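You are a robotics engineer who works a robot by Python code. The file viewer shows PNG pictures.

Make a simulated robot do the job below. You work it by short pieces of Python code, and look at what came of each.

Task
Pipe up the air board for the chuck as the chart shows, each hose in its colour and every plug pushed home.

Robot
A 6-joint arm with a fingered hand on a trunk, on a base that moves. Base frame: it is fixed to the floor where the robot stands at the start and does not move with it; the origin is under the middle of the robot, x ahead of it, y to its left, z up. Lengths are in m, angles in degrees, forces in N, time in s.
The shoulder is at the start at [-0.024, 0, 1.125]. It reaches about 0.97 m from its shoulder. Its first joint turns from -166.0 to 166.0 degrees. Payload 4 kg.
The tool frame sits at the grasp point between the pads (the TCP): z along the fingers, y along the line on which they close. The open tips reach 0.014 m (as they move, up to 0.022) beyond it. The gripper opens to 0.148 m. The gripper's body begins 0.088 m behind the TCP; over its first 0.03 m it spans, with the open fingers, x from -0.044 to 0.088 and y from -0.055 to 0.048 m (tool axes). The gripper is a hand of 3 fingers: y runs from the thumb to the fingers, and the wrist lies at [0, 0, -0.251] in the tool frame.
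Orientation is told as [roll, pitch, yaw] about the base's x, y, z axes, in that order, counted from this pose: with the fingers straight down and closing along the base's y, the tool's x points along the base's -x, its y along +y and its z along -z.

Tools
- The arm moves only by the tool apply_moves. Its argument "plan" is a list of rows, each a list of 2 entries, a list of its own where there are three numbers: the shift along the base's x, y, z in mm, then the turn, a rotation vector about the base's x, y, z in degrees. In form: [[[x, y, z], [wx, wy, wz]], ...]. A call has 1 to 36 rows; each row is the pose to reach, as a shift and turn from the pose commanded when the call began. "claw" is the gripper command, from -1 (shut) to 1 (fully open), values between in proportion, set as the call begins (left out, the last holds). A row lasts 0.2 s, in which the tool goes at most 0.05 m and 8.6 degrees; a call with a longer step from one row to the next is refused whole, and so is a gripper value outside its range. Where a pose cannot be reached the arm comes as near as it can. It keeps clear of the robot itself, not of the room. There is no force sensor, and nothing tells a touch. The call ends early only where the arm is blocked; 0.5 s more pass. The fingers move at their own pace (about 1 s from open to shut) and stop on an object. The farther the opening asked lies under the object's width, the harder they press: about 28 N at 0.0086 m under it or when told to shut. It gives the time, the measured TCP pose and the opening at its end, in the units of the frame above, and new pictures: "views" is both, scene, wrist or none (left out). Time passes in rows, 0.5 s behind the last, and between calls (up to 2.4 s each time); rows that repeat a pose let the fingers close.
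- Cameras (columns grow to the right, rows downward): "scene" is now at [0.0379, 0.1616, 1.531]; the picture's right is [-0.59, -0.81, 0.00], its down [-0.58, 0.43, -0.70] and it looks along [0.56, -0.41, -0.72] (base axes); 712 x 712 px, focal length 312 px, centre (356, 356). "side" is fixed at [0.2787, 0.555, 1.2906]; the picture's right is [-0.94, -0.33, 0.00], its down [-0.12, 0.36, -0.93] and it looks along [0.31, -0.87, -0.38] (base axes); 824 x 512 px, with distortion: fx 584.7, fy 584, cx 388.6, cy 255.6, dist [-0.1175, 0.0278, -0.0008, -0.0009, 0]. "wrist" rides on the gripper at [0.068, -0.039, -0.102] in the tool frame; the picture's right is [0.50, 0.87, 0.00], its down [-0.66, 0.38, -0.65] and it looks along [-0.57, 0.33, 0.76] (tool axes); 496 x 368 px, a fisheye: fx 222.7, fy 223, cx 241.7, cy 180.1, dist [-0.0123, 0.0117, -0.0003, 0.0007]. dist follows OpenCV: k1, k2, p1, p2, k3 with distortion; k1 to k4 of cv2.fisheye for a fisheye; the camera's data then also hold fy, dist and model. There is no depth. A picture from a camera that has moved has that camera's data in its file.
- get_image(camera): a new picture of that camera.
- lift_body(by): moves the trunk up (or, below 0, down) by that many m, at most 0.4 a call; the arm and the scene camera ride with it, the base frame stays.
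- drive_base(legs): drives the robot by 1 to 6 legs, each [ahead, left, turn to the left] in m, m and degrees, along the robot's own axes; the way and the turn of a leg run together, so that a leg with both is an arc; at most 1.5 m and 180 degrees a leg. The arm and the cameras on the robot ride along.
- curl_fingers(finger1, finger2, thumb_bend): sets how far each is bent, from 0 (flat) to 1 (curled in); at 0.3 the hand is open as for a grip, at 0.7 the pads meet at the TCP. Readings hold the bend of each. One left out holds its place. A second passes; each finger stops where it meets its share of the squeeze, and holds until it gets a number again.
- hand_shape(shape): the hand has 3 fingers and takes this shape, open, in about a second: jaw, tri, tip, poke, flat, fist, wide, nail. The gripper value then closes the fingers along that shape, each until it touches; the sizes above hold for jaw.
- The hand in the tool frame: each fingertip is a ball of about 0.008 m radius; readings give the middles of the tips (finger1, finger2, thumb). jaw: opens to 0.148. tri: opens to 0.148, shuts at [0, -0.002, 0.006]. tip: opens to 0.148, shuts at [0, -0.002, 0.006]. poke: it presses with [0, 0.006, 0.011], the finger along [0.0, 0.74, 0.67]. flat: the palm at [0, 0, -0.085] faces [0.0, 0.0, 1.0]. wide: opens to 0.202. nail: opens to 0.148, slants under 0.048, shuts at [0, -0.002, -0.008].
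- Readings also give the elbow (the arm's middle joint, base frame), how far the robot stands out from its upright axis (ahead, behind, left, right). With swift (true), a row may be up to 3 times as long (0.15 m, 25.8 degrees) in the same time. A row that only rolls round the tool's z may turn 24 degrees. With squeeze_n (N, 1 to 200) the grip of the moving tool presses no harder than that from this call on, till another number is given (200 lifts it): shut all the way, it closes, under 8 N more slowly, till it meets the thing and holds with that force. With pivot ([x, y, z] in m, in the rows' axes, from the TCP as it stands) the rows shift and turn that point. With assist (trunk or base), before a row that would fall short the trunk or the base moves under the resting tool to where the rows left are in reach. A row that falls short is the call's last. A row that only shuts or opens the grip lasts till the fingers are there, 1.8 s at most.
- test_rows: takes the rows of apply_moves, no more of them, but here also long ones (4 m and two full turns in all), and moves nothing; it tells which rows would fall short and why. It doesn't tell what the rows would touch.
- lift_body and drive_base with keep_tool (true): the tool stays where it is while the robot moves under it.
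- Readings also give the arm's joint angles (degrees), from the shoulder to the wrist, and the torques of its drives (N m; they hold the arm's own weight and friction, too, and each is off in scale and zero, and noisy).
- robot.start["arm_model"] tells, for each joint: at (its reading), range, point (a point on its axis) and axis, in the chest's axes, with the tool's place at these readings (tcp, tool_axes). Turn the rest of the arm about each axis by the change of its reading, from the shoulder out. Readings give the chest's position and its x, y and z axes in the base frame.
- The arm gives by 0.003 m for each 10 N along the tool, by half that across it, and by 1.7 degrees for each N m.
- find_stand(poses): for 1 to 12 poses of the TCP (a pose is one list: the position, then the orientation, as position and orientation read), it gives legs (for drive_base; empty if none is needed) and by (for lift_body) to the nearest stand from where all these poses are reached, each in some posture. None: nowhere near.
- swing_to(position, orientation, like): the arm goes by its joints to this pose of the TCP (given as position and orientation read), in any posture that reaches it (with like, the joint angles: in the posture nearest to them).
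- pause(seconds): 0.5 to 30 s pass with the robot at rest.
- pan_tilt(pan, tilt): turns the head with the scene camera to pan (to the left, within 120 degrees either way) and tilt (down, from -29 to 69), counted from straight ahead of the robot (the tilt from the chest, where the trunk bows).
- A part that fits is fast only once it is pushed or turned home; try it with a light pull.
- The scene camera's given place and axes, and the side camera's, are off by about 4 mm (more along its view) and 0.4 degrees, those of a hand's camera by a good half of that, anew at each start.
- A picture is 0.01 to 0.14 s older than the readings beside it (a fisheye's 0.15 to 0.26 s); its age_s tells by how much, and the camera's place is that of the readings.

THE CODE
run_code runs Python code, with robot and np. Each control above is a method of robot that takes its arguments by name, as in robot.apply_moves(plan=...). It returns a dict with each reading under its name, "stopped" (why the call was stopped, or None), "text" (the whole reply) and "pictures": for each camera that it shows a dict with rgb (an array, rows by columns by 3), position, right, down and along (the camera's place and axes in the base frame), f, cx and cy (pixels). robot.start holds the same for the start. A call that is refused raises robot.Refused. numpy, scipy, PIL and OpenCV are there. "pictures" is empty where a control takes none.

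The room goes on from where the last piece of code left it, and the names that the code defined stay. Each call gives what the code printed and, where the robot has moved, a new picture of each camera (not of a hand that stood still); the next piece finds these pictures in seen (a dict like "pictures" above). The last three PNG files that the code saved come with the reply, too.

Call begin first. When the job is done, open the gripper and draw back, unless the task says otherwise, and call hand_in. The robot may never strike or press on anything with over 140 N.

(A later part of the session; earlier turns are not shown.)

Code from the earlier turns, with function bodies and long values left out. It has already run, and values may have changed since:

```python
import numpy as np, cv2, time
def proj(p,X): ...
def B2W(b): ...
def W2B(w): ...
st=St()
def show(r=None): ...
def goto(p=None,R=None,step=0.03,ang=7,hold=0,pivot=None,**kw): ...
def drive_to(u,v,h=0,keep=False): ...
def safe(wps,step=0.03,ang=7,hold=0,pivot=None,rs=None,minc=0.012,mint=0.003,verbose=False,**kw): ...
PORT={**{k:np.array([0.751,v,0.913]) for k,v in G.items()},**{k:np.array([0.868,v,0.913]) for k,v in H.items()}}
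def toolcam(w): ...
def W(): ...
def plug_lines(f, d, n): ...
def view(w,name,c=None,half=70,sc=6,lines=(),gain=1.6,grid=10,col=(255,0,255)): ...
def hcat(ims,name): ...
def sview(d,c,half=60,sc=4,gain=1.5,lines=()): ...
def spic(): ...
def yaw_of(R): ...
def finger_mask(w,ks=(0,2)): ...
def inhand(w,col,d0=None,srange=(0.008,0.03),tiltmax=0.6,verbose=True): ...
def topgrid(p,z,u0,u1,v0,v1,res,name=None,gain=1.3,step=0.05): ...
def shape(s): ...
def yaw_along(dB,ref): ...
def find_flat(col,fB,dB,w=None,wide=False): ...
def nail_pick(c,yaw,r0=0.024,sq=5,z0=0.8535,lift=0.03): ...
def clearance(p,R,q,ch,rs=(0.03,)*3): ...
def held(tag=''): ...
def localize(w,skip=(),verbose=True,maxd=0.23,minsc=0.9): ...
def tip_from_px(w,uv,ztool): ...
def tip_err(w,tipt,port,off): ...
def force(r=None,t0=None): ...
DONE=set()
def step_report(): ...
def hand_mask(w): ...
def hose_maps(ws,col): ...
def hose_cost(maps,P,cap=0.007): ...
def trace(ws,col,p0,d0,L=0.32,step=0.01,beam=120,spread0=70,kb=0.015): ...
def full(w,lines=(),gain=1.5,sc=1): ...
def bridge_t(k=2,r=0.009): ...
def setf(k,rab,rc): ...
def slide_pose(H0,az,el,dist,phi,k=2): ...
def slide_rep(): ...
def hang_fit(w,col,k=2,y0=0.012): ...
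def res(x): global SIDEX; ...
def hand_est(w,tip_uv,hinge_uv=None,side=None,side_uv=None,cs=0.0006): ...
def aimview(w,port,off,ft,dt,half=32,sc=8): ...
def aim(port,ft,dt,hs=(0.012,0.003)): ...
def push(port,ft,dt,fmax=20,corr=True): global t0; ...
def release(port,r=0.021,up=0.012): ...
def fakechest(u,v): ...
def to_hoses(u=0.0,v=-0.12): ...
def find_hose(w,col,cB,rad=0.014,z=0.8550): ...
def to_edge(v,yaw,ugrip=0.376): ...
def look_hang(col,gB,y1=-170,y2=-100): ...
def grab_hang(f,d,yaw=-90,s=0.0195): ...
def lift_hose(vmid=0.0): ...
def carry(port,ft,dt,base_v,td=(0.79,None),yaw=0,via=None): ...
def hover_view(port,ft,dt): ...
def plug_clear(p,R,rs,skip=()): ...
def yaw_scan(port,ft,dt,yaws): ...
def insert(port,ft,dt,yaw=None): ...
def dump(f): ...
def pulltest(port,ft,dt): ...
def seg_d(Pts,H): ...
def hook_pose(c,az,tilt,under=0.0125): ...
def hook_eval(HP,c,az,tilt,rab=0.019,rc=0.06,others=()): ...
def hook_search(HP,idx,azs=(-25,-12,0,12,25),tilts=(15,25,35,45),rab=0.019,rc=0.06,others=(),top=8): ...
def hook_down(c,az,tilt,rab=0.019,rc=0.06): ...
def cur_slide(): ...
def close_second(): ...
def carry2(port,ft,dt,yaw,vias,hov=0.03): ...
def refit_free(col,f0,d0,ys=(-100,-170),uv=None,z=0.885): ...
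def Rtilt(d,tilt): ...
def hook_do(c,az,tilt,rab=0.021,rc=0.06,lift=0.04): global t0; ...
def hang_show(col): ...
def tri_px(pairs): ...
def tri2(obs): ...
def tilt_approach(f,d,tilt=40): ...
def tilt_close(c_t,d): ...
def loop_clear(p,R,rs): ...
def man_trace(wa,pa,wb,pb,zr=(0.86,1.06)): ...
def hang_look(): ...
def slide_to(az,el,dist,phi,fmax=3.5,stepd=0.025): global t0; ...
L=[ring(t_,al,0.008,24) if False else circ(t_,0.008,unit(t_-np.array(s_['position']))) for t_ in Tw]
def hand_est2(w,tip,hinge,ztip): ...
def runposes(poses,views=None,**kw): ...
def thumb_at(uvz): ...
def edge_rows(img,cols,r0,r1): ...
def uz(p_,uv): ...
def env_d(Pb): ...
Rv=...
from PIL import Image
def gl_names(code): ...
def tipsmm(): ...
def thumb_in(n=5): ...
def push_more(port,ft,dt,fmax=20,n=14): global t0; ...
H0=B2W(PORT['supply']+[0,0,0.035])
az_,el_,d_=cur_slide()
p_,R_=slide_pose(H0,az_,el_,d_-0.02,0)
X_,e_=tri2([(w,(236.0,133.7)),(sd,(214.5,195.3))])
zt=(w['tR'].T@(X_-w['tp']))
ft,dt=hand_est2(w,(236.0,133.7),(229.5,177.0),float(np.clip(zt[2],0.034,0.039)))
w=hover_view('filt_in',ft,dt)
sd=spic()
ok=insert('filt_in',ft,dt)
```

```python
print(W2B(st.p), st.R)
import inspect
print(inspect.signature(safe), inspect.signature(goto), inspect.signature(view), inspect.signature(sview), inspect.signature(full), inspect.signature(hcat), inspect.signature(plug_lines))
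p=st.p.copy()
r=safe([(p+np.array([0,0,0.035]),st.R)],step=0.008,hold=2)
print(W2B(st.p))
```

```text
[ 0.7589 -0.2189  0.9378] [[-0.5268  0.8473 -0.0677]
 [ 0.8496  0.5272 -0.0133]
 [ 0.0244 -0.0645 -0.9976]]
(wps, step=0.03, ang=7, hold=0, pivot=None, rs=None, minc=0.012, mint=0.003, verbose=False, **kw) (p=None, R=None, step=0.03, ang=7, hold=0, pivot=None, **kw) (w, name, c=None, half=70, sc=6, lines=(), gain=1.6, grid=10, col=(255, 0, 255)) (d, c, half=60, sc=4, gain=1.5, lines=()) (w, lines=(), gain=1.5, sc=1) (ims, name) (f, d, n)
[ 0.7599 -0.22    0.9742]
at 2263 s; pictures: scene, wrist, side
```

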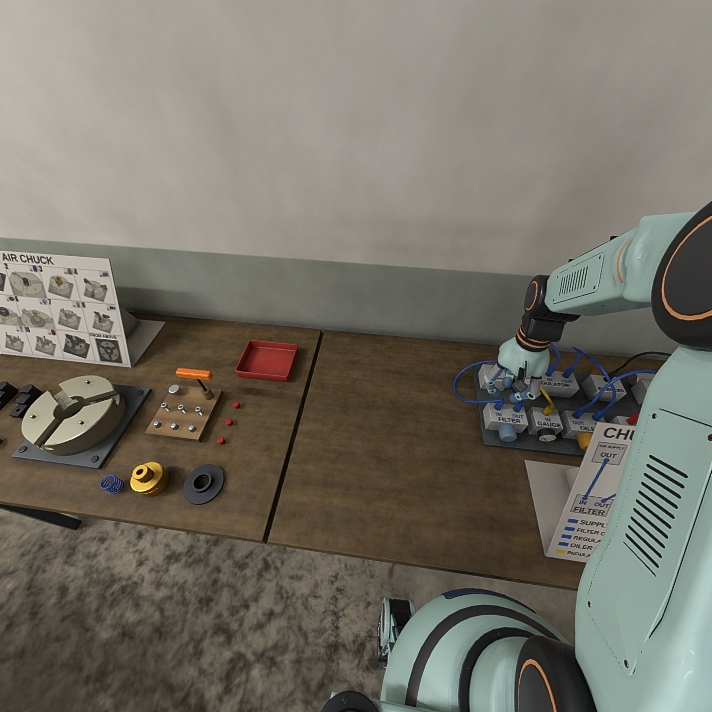

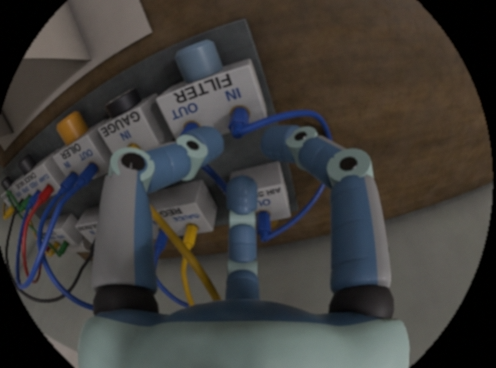

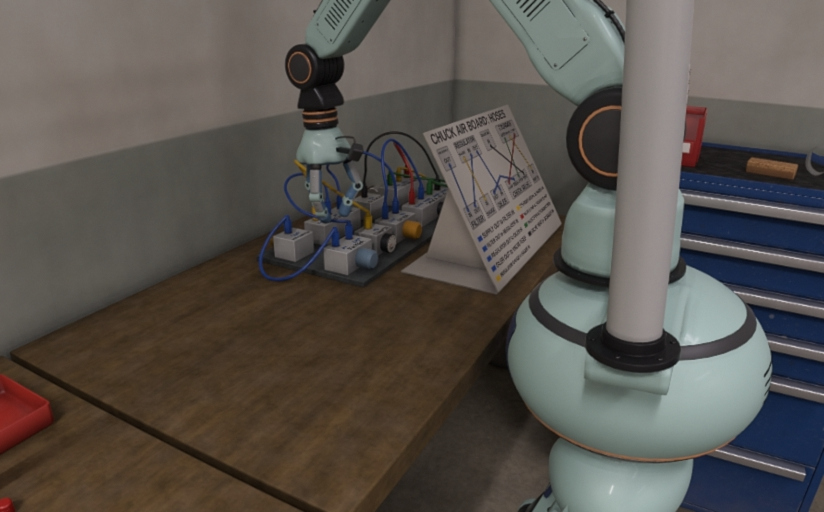

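```python
r=safe([(B2W([0.745,-0.205,1.03]),st.R),(B2W([0.74,-0.205,1.13]),st.R)],step=0.015,hold=2)
print(W2B(st.p))
print(DONE)
print({k:np.round(v,4).tolist() for k,v in PORT.items()})
```

```text
[ 0.74   -0.2069  1.1317]
{'oil_out', 'reg_out', 'reg_in', 'v_clamp', 'switch', 'c_open', 'v_vent', 'gauge', 'filt_in', 'reg_g', 'v_open', 'supply', 'v_feed', 'c_sig', 'oil_in', 'filt_out', 'c_clamp', 'sil'}
{'filt_in': [0.7533, -0.2243, 0.9063], 'filt_out': [0.7533, -0.2681, 0.9063], 'gauge': [0.7532, -0.3357, 0.9063], 'oil_out': [0.7532, -0.4034, 0.9063], 'oil_in': [0.7531, -0.4473, 0.9063], 'v_clamp': [0.7531, -0.5241, 0.9063], 'v_feed': [0.753, -0.5682, 0.9063], 'v_open': [0.753, -0.6122, 0.9063], 'v_vent': [0.753, -0.6561, 0.9063], 'switch': [0.7531, -0.7349, 0.9063], 'supply': [0.8732, -0.236, 0.9063], 'reg_g': [0.873, -0.3268, 0.9063], 'reg_in': [0.8728, -0.3705, 0.9063], 'reg_out': [0.8729, -0.4143, 0.9063], 'sil': [0.8732, -0.5153, 0.9063], 'c_open': [0.8731, -0.6361, 0.9063], 'c_sig': [0.8731, -0.6801, 0.9063], 'c_clamp': [0.8733, -0.724, 0.9063]}
at 2266 s; pictures: scene, wrist, side
```

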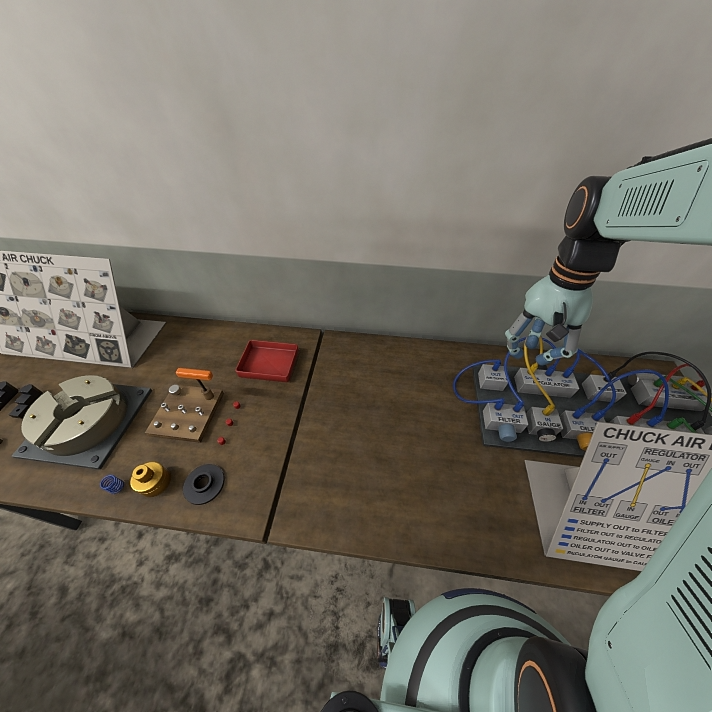

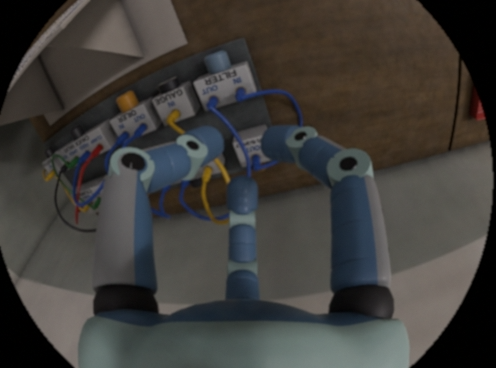

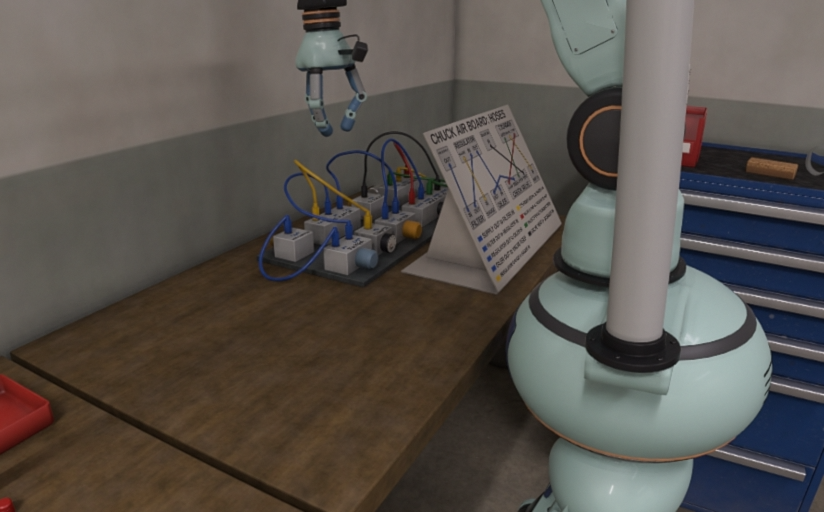

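```python
from PIL import Image
def crop(rgb,x0,y0,x1,y1,sc,gain=1.4):
    im=Image.fromarray(np.clip(rgb[y0:y1,x0:x1].astype(float)*gain,0,255).astype(np.uint8))
    return im.resize(((x1-x0)*sc,(y1-y0)*sc),Image.BICUBIC)
crop(seen['side']['rgb'],245,115,465,295,6).save('a.png')
crop(seen['scene']['rgb'],440,310,712,470,5).save('b.png')
crop(seen['side']['rgb'],415,95,570,300,6).save('c.png')
```

```text
at 2266 s; pictures: a.png, b.png, c.png
```

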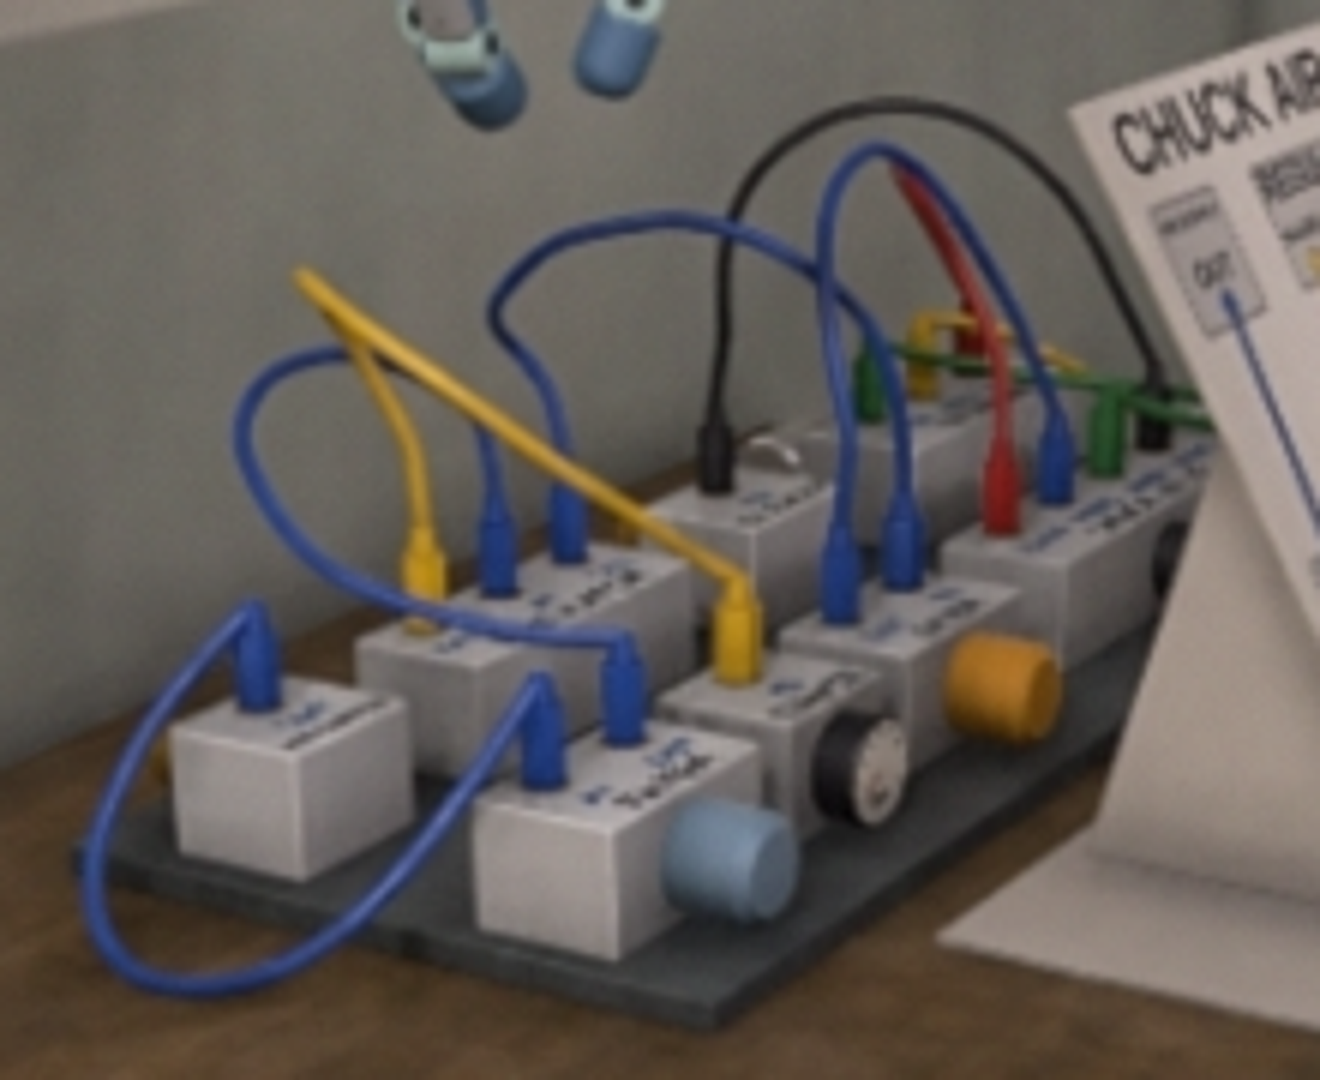

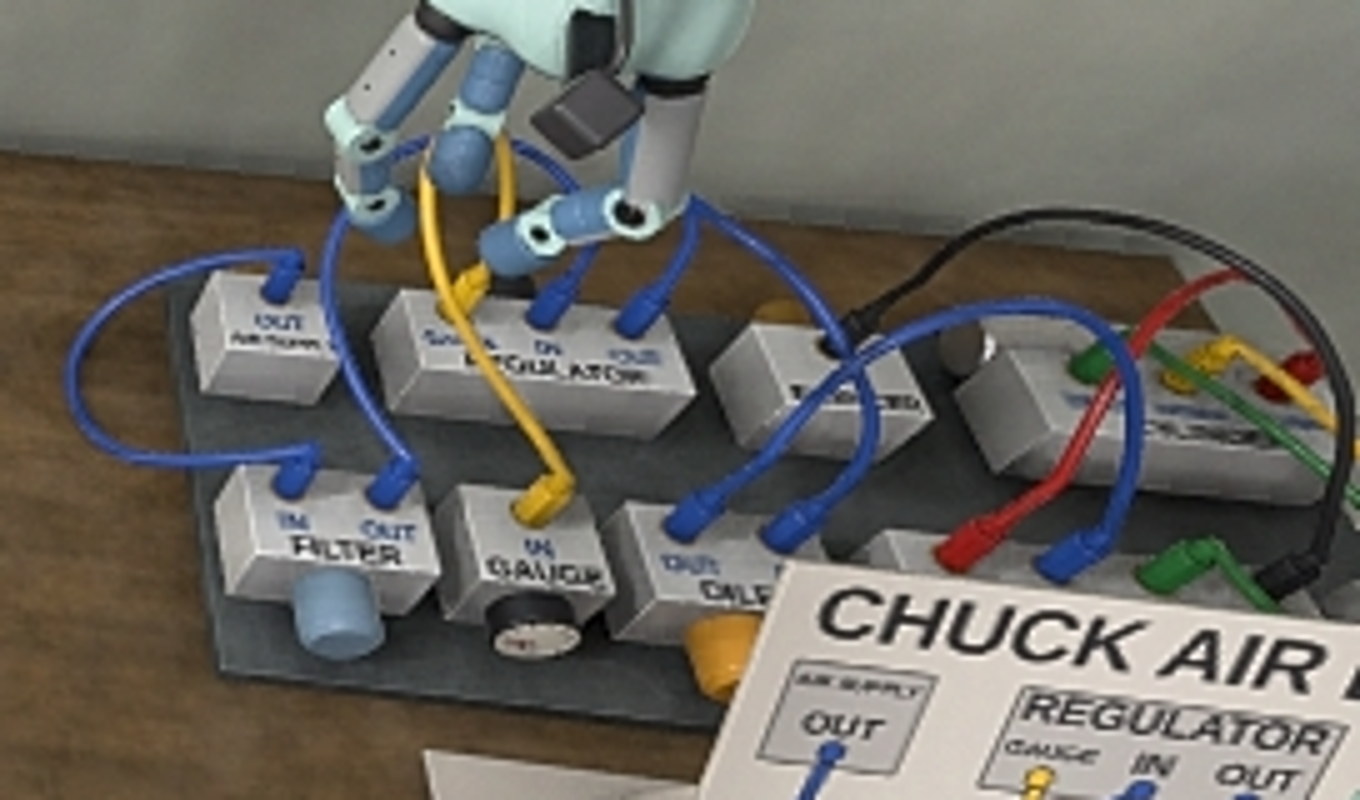

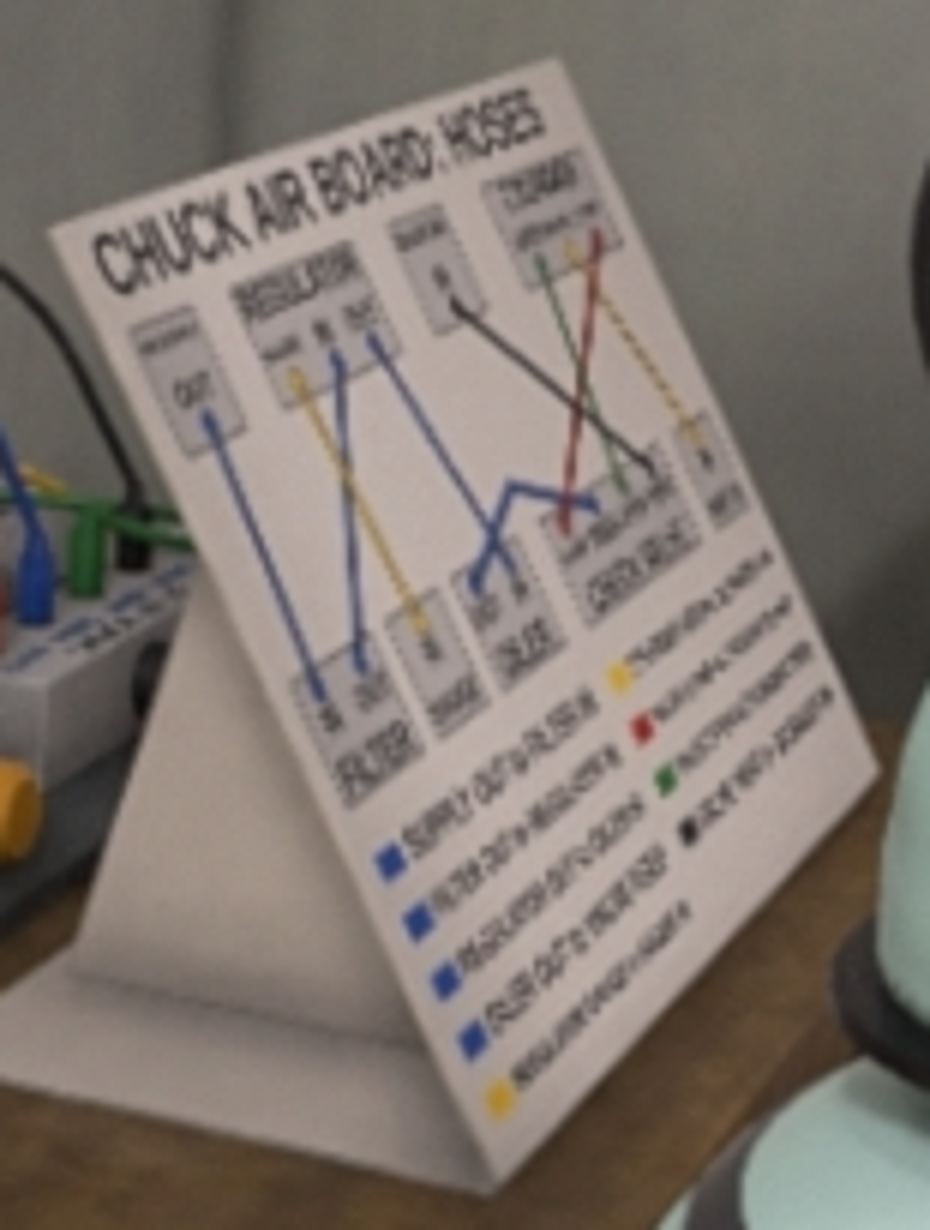

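```python
dump(sview)
dump(spic)
dump(W)
```

```text
view + NULL d None proj + NULL d, c ()2 half, sc gain, lines 20 ('c', 'half', 'sc', 'gain', 'lines', 'grid') ()8 <return_value>
scal + NULL pic + NULL 'side' ()1 ()1 <return_value>

 cal + NULL wpic + NULL ()0 ()1 =>w st cp copy + NULL|self ()0 w 'cp' =>_SUBSCR st cR copy + NULL|self ()0 w 'cR' =>_SUBSCR w st =>w w <return_value>
at 2266 s; pictures: none, as the robot has not moved
```

```python
sd=spic()
names=['supply','filt_in','filt_out','reg_g','reg_in','reg_out','gauge','oil_out','oil_in','sil','v_clamp','v_feed','v_open','v_vent','c_open','c_sig','c_clamp']
from PIL import ImageDraw
tiles=[]
for n in names:
    P=B2W(PORT[n])
    c=np.array(proj(sd,P+np.array([0,0,0.015]))).ravel()
    top=np.array(proj(sd,P+np.array([0,0,0.026]))).ravel()
    bot=np.array(proj(sd,P)).ravel()
    x0=int(round(c[0]))-10; y0=int(round(c[1]))-15
    im=crop(sd['rgb'],x0,y0,x0+20,y0+30,12,1.6)
    d=ImageDraw.Draw(im)
    for q in (top,bot):
        X=(q[0]-x0+0.5)*12; Y=(q[1]-y0+0.5)*12
        d.line([(X-70,Y),(X-45,Y)],fill=(255,0,255)); d.line([(X+45,Y),(X+70,Y)],fill=(255,0,255))
    d.text((2,2),n,fill=(255,255,0))
    tiles.append(im)
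Wd=240*6; Hh=360*3
out=Image.new('RGB',(Wd,Hh))
for i,t in enumerate(tiles): out.paste(t,((i%6)*240,(i//6)*360))
out.save('a.png')
```

```text
at 2266 s; pictures: a.png
```

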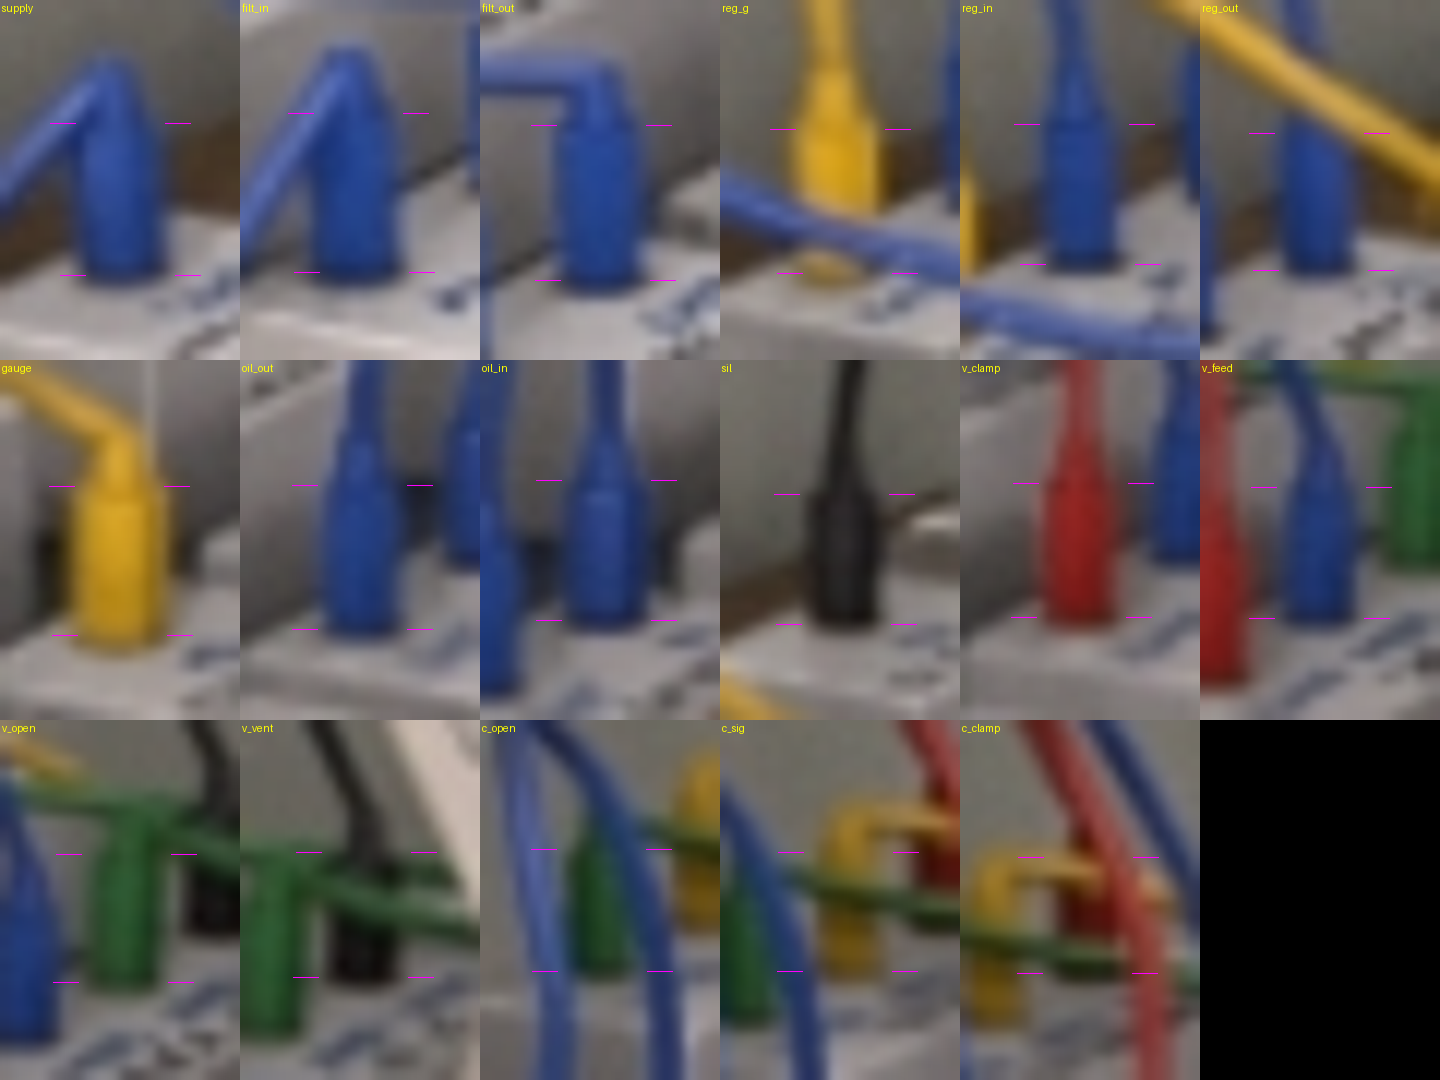

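```python
r=safe([(B2W([0.76,-0.22,1.20]),Rv(-55))],step=0.025,hold=1,claw=1)
r=safe([(B2W([0.78,-0.42,1.20]),Rv(-75))],step=0.03,hold=2)
print(W2B(st.p), W2B(np.array(r['elbow'])) if 'elbow' in r else r.keys())
```

```text
[ 0.7775 -0.4194  1.2001] [ 0.4746 -0.2519  1.4693]
at 2269 s; pictures: scene, wrist, side
```

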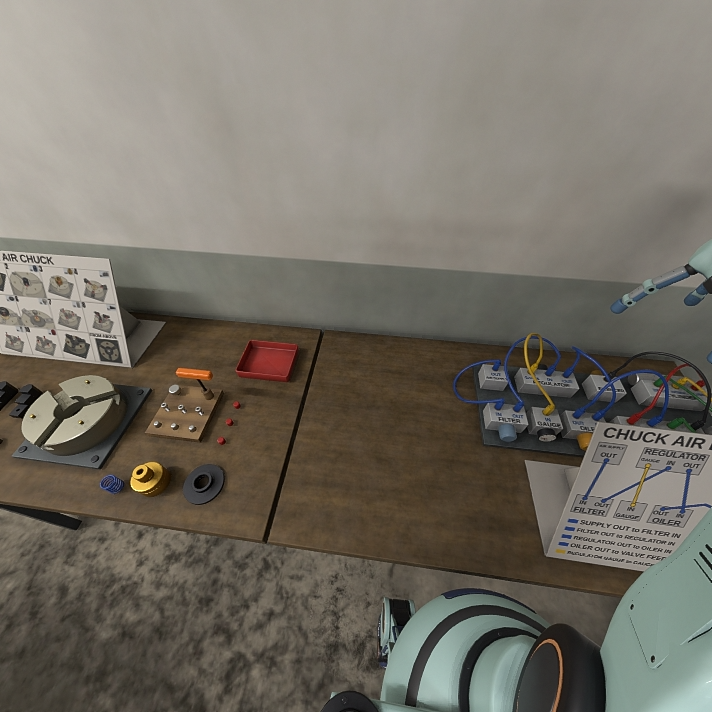

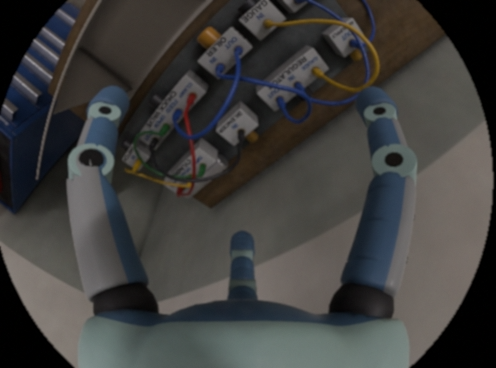

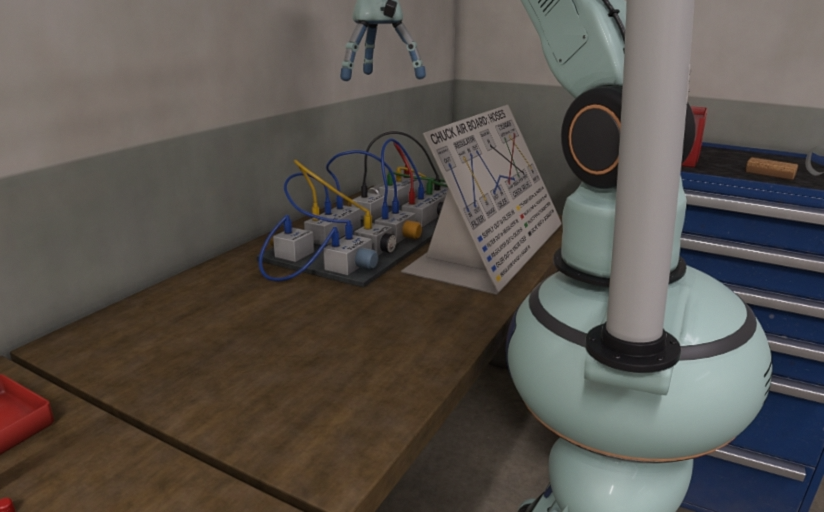

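```python
r=safe([(B2W([0.79,-0.60,1.20]),Rv(-85)),(B2W([0.80,-0.62,1.13]),Rv(-85))],step=0.025,hold=3)
print(W2B(st.p), W2B(np.array(r['elbow'])))
w=W()
L=[]
for n in ['switch','c_clamp','c_sig','c_open','v_vent','v_open','v_feed','v_clamp','sil']:
    L+=list(plug_lines(B2W(PORT[n]),[0,0,-1],B2W([1,0,0])))
im=full(w,lines=(),gain=1.6,sc=3); im.save('a.png')
im=full(w,lines=L,gain=1.6,sc=3); im.save('b.png')
```

```text
{'chart': np.float64(0.0892), 'table': np.float64(0.257), 'blocks': np.float64(0.2097), 'wall': np.float64(0.1835), 'mast': np.float64(0.1152), 'dome': np.float64(0.4932), 'ik': np.float64(0.027), 'dq': np.float64(22.7067), 'marg': np.float64(4.5101), 'qend': array([ 41.9163,  66.3949,   0.    ,   8.0767,   2.6751, 102.2958, -46.6433])}
Traceback (most recent call last):
  File "code300", line 1, in <module>
    r=safe([(B2W([0.79,-0.60,1.20]),Rv(-85)),(B2W([0.80,-0.62,1.13]),Rv(-85))],step=0.025,hold=3)
Exception: unsafe
at 2269 s; pictures: none, as the robot has not moved
```

```python
r=drive_to(0.262,-0.37,0)
print(W2B(st.p))
```

```text
base (array([ 0.2665, -0.3775]), -0.9000000000000004) None chest [ 0.2283 -0.3746  1.1707] [0.575, 0.26, 0.334, 0.335]
[ 0.7662 -0.6459  1.2   ]
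at 2272 s; pictures: scene, wrist, side
```

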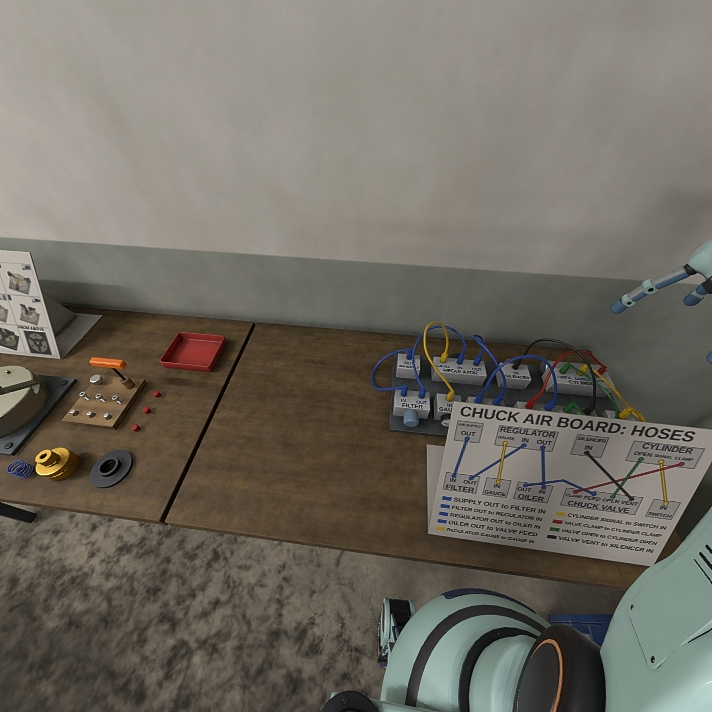

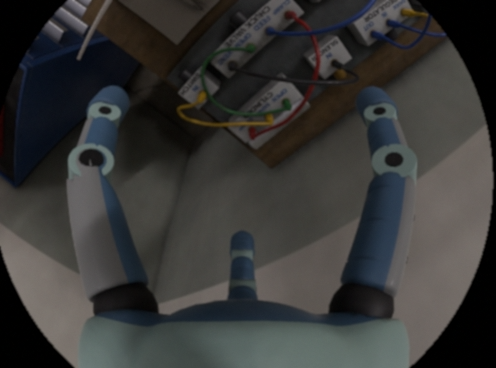

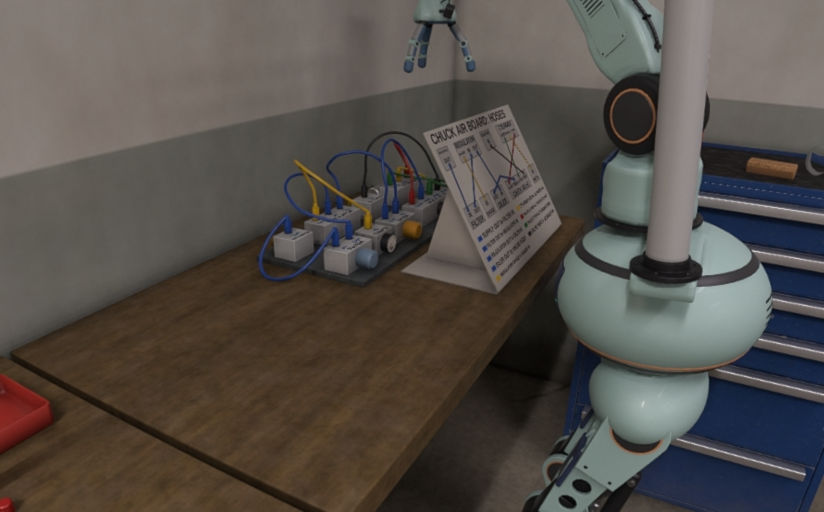

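```python
crop(seen['scene']['rgb'],420,395,712,570,5,1.3).save('c.png')
r=safe([(B2W([0.79,-0.60,1.20]),Rv(-85)),(B2W([0.79,-0.58,1.125]),Rv(-90))],step=0.02,hold=3)
print(W2B(st.p), W2B(np.array(r['elbow'])))
w=W()
ims=[]
for n in ['switch','c_clamp','c_sig','c_open','v_vent','v_open']:
    L=list(plug_lines(B2W(PORT[n]),[0,0,-1],B2W([1,0,0])))
    c=np.array(proj(w,B2W(PORT[n])+np.array([0,0,0.012]))).ravel()
    ims.append(view(w,None,c=c,half=16,sc=8,lines=L,gain=1.9,grid=100))
hcat(ims,'a.png')
full(w,lines=(),gain=1.7,sc=3).save('b.png')
```

```text
[ 0.7899 -0.5806  1.1256] [ 0.481  -0.4548  1.4627]
Traceback (most recent call last):
  File "code302", line 9, in <module>
    ims.append(view(w,None,c=c,half=16,sc=8,lines=L,gain=1.9,grid=100))
               ~~~~^^^^^^^^^^^^^^^^^^^^^^^^^^^^^^^^^^^^^^^^^^^^^^^^^^^
TypeError: crop() takes from 6 to 7 positional arguments but 9 were given
at 2275 s; pictures: scene, wrist, side, c.png
```

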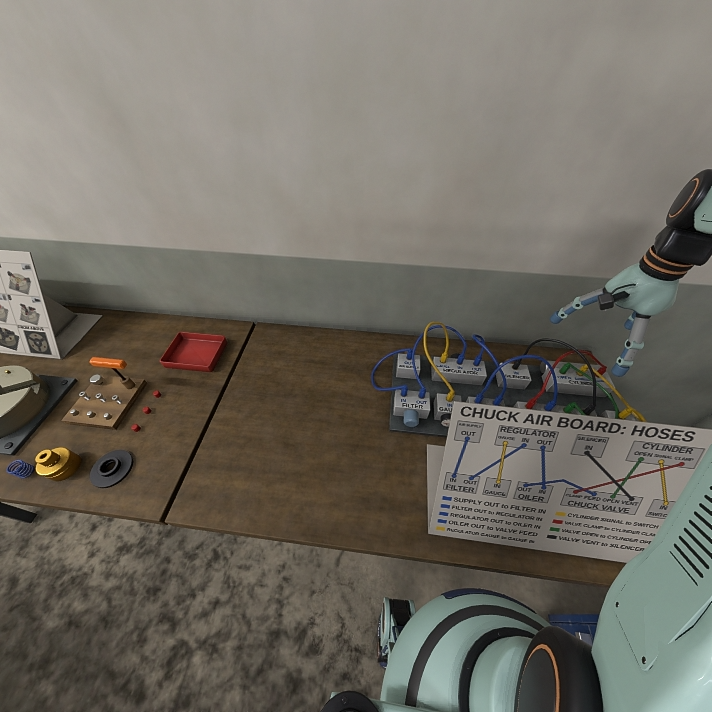

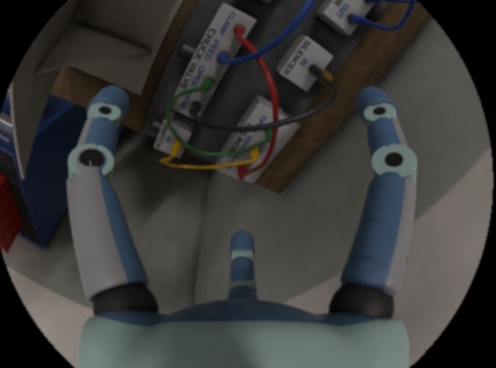

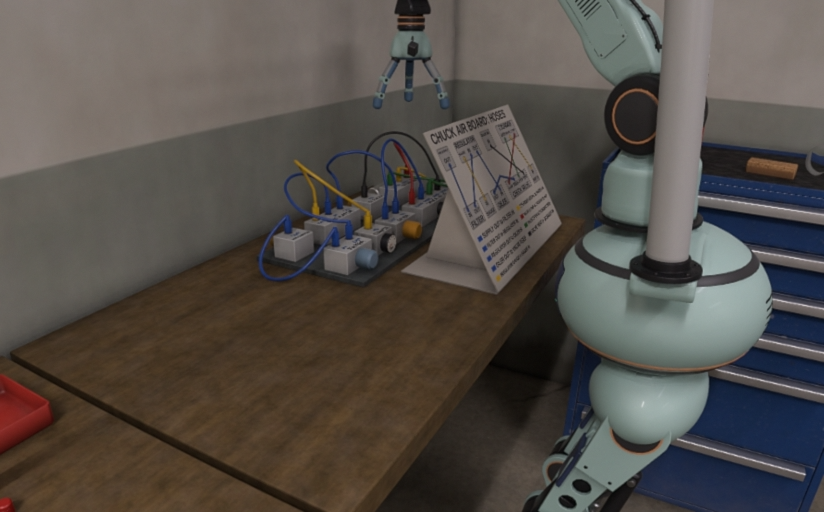

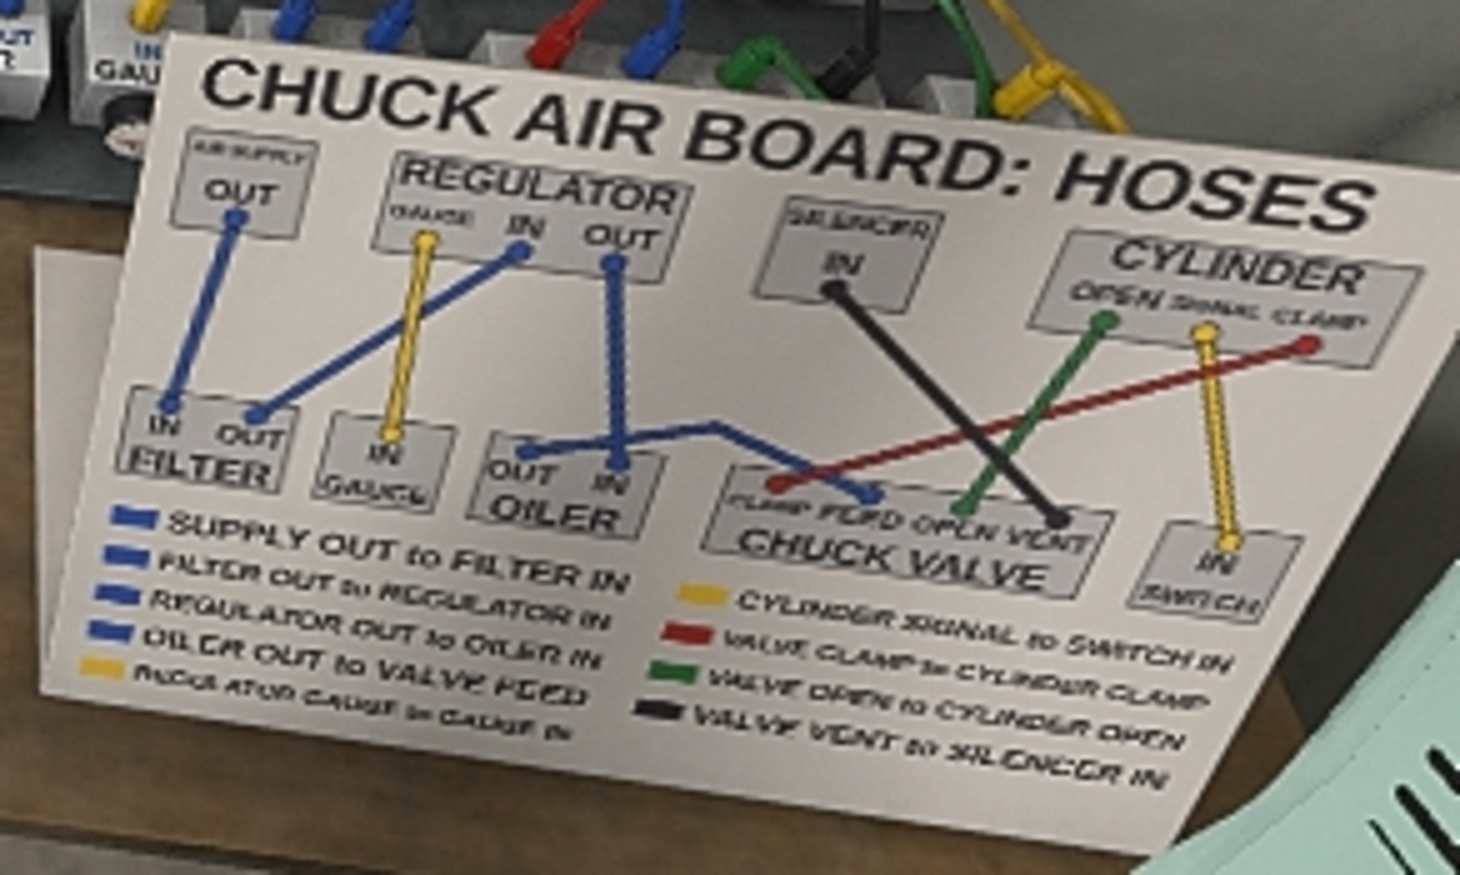

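```python
def tile(w,n,half=14,sc=14,gain=2.0,ov=True):
    P=B2W(PORT[n])
    c=np.array(proj(w,P+np.array([0,0,0.014]))).ravel()
    x0=int(round(c[0]))-half; y0=int(round(c[1]))-half
    im=crop(w['rgb'],x0,y0,x0+2*half,y0+2*half,sc,gain)
    d=ImageDraw.Draw(im)
    if ov:
        for h,rad in ((0,0.0075),(0.026,0.0075),(0.036,0.003)):
            pts=[]
            for a in np.linspace(0,2*np.pi,25):
                q=np.array(proj(w,P+np.array([rad*np.cos(a),rad*np.sin(a),h]))).ravel()
                pts.append(((q[0]-x0+0.5)*sc,(q[1]-y0+0.5)*sc))
            d.line(pts,fill=(255,0,255))
    d.text((2,2),n,fill=(0,255,255))
    return im
def sheet(w,ns,fn,**k):
    ts=[tile(w,n,**k) for n in ns]
    s=ts[0].size[0]; nc=min(4,len(ts)); nr=(len(ts)+nc-1)//nc
    out=Image.new('RGB',(s*nc,s*nr))
    for i,t in enumerate(ts): out.paste(t,((i%nc)*s,(i//nc)*s))
    out.save(fn)
sheet(w,['switch','c_clamp','c_sig','c_open','v_vent','v_open','v_feed','v_clamp'],'a.png')
crop(w['rgb'],140,0,360,210,6,1.8).save('b.png')
```

```text
at 2275 s; pictures: a.png, b.png
```

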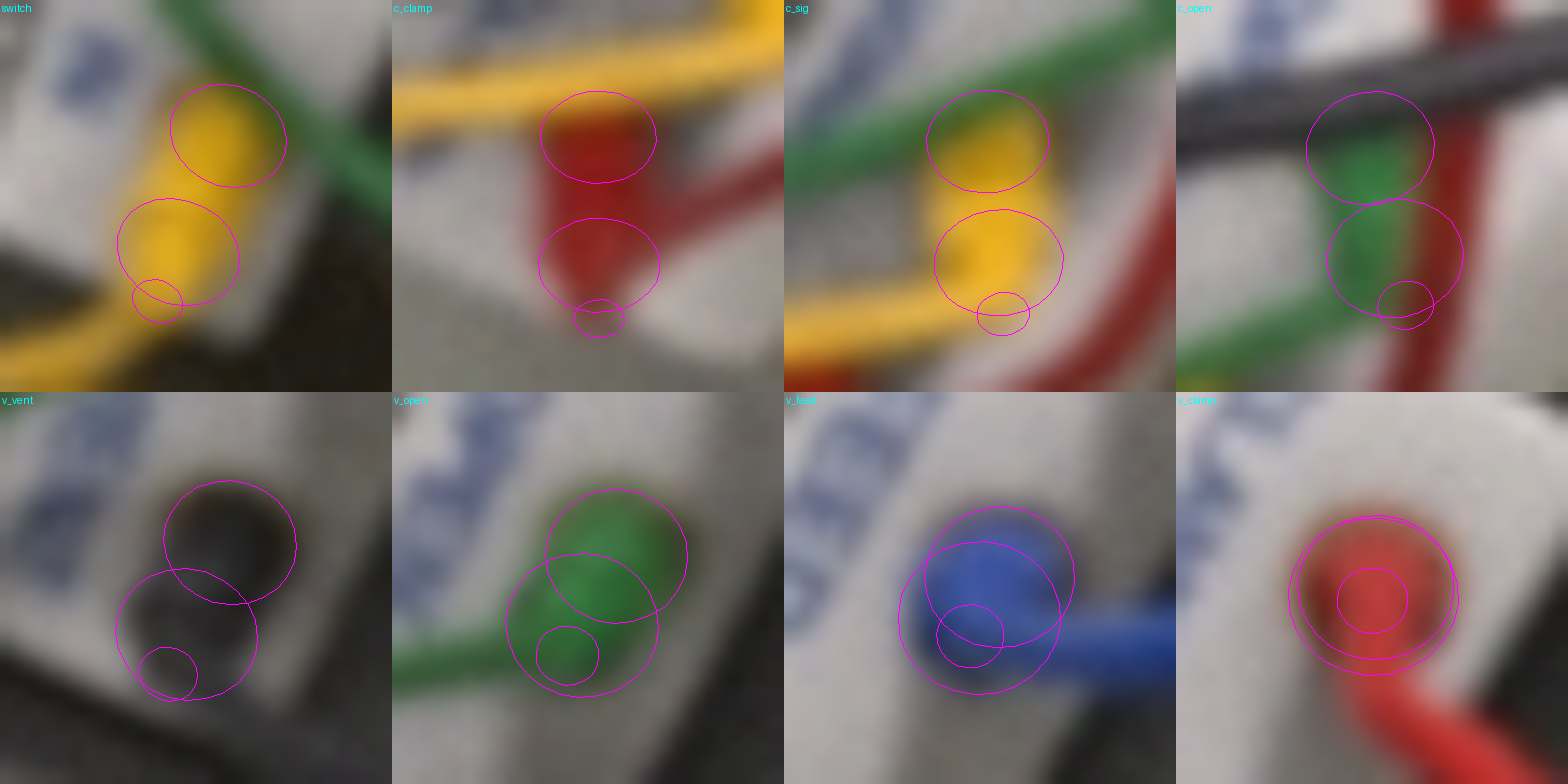

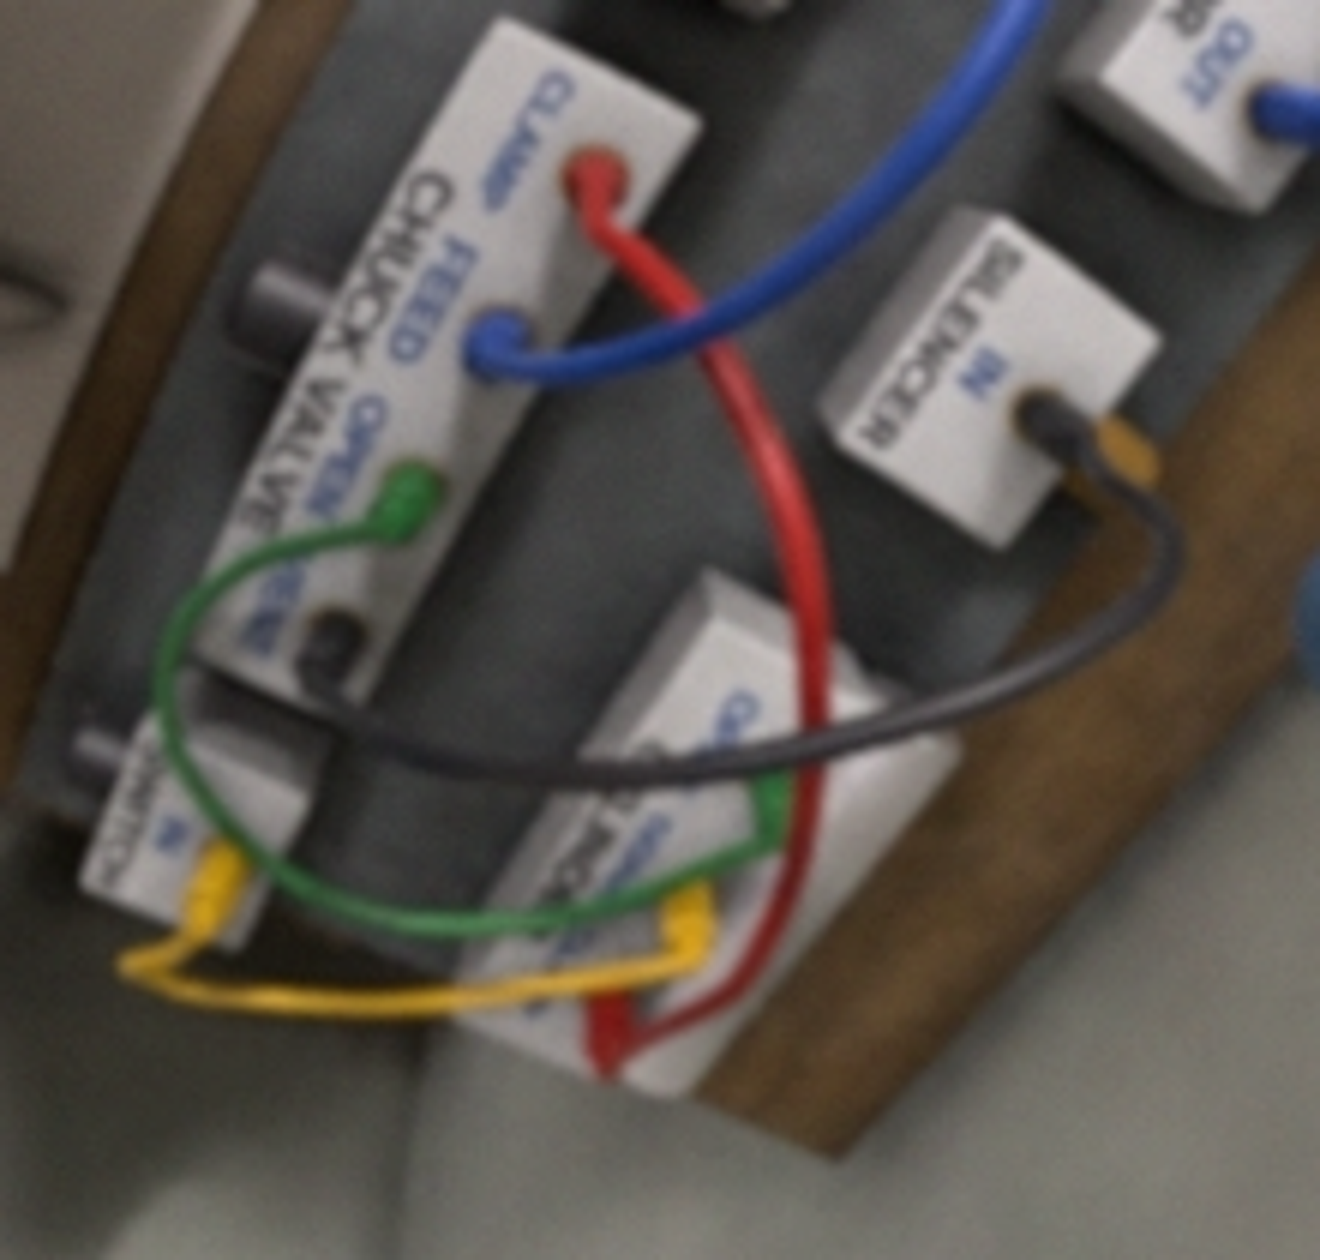

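```python
dump(to_hoses)
r=safe([(B2W([0.77,-0.56,1.22]),Rv(-80))],step=0.02,hold=1)
r=drive_to(0.24,-0.12,0)
print(W2B(st.p))
```

```text
base_now + NULL ()0 <unpack_sequenc> =>b, _ 
 safe + NULL B2W + NULL 0.74 np clip + NULL|self W2B + NULL st cp ()1 1 <binary_subscr> b 1 <binary_subscr> 0.1 <binary_op -> b 1 <binary_subscr> 0.1 <binary_op +> ()3 1.2 <build_list> ()1 None <build_tuple> B2W + NULL b 0 <binary_subscr> 0.4 <binary_op +> b 1 <binary_subscr> 0.03 <binary_op +> 1.21 <build_list> ()1 Rv + NULL 0 ()1 <build_tuple> <build_list> (0.05, 0.05, 0.05) 0 ('rs', 'claw') ()3 
 drive_to + NULL u, v 0 ()3 
 robot pan_tilt + NULL|self 8 50 ('pan', 'tilt') ()2 =>r upd + NULL r st cp st cR <build_tuple> ()2 r 'pictures' <binary_subscr> 'scene' <binary_subscr> <return_value>
base (array([ 0.2372, -0.1059]), -0.8000000000000007) None chest [ 0.1999 -0.1106  1.1694] [0.572, 0.26, 0.334, 0.26]
[ 0.7405 -0.2967  1.2202]
at 2279 s; pictures: scene, wrist, side
```

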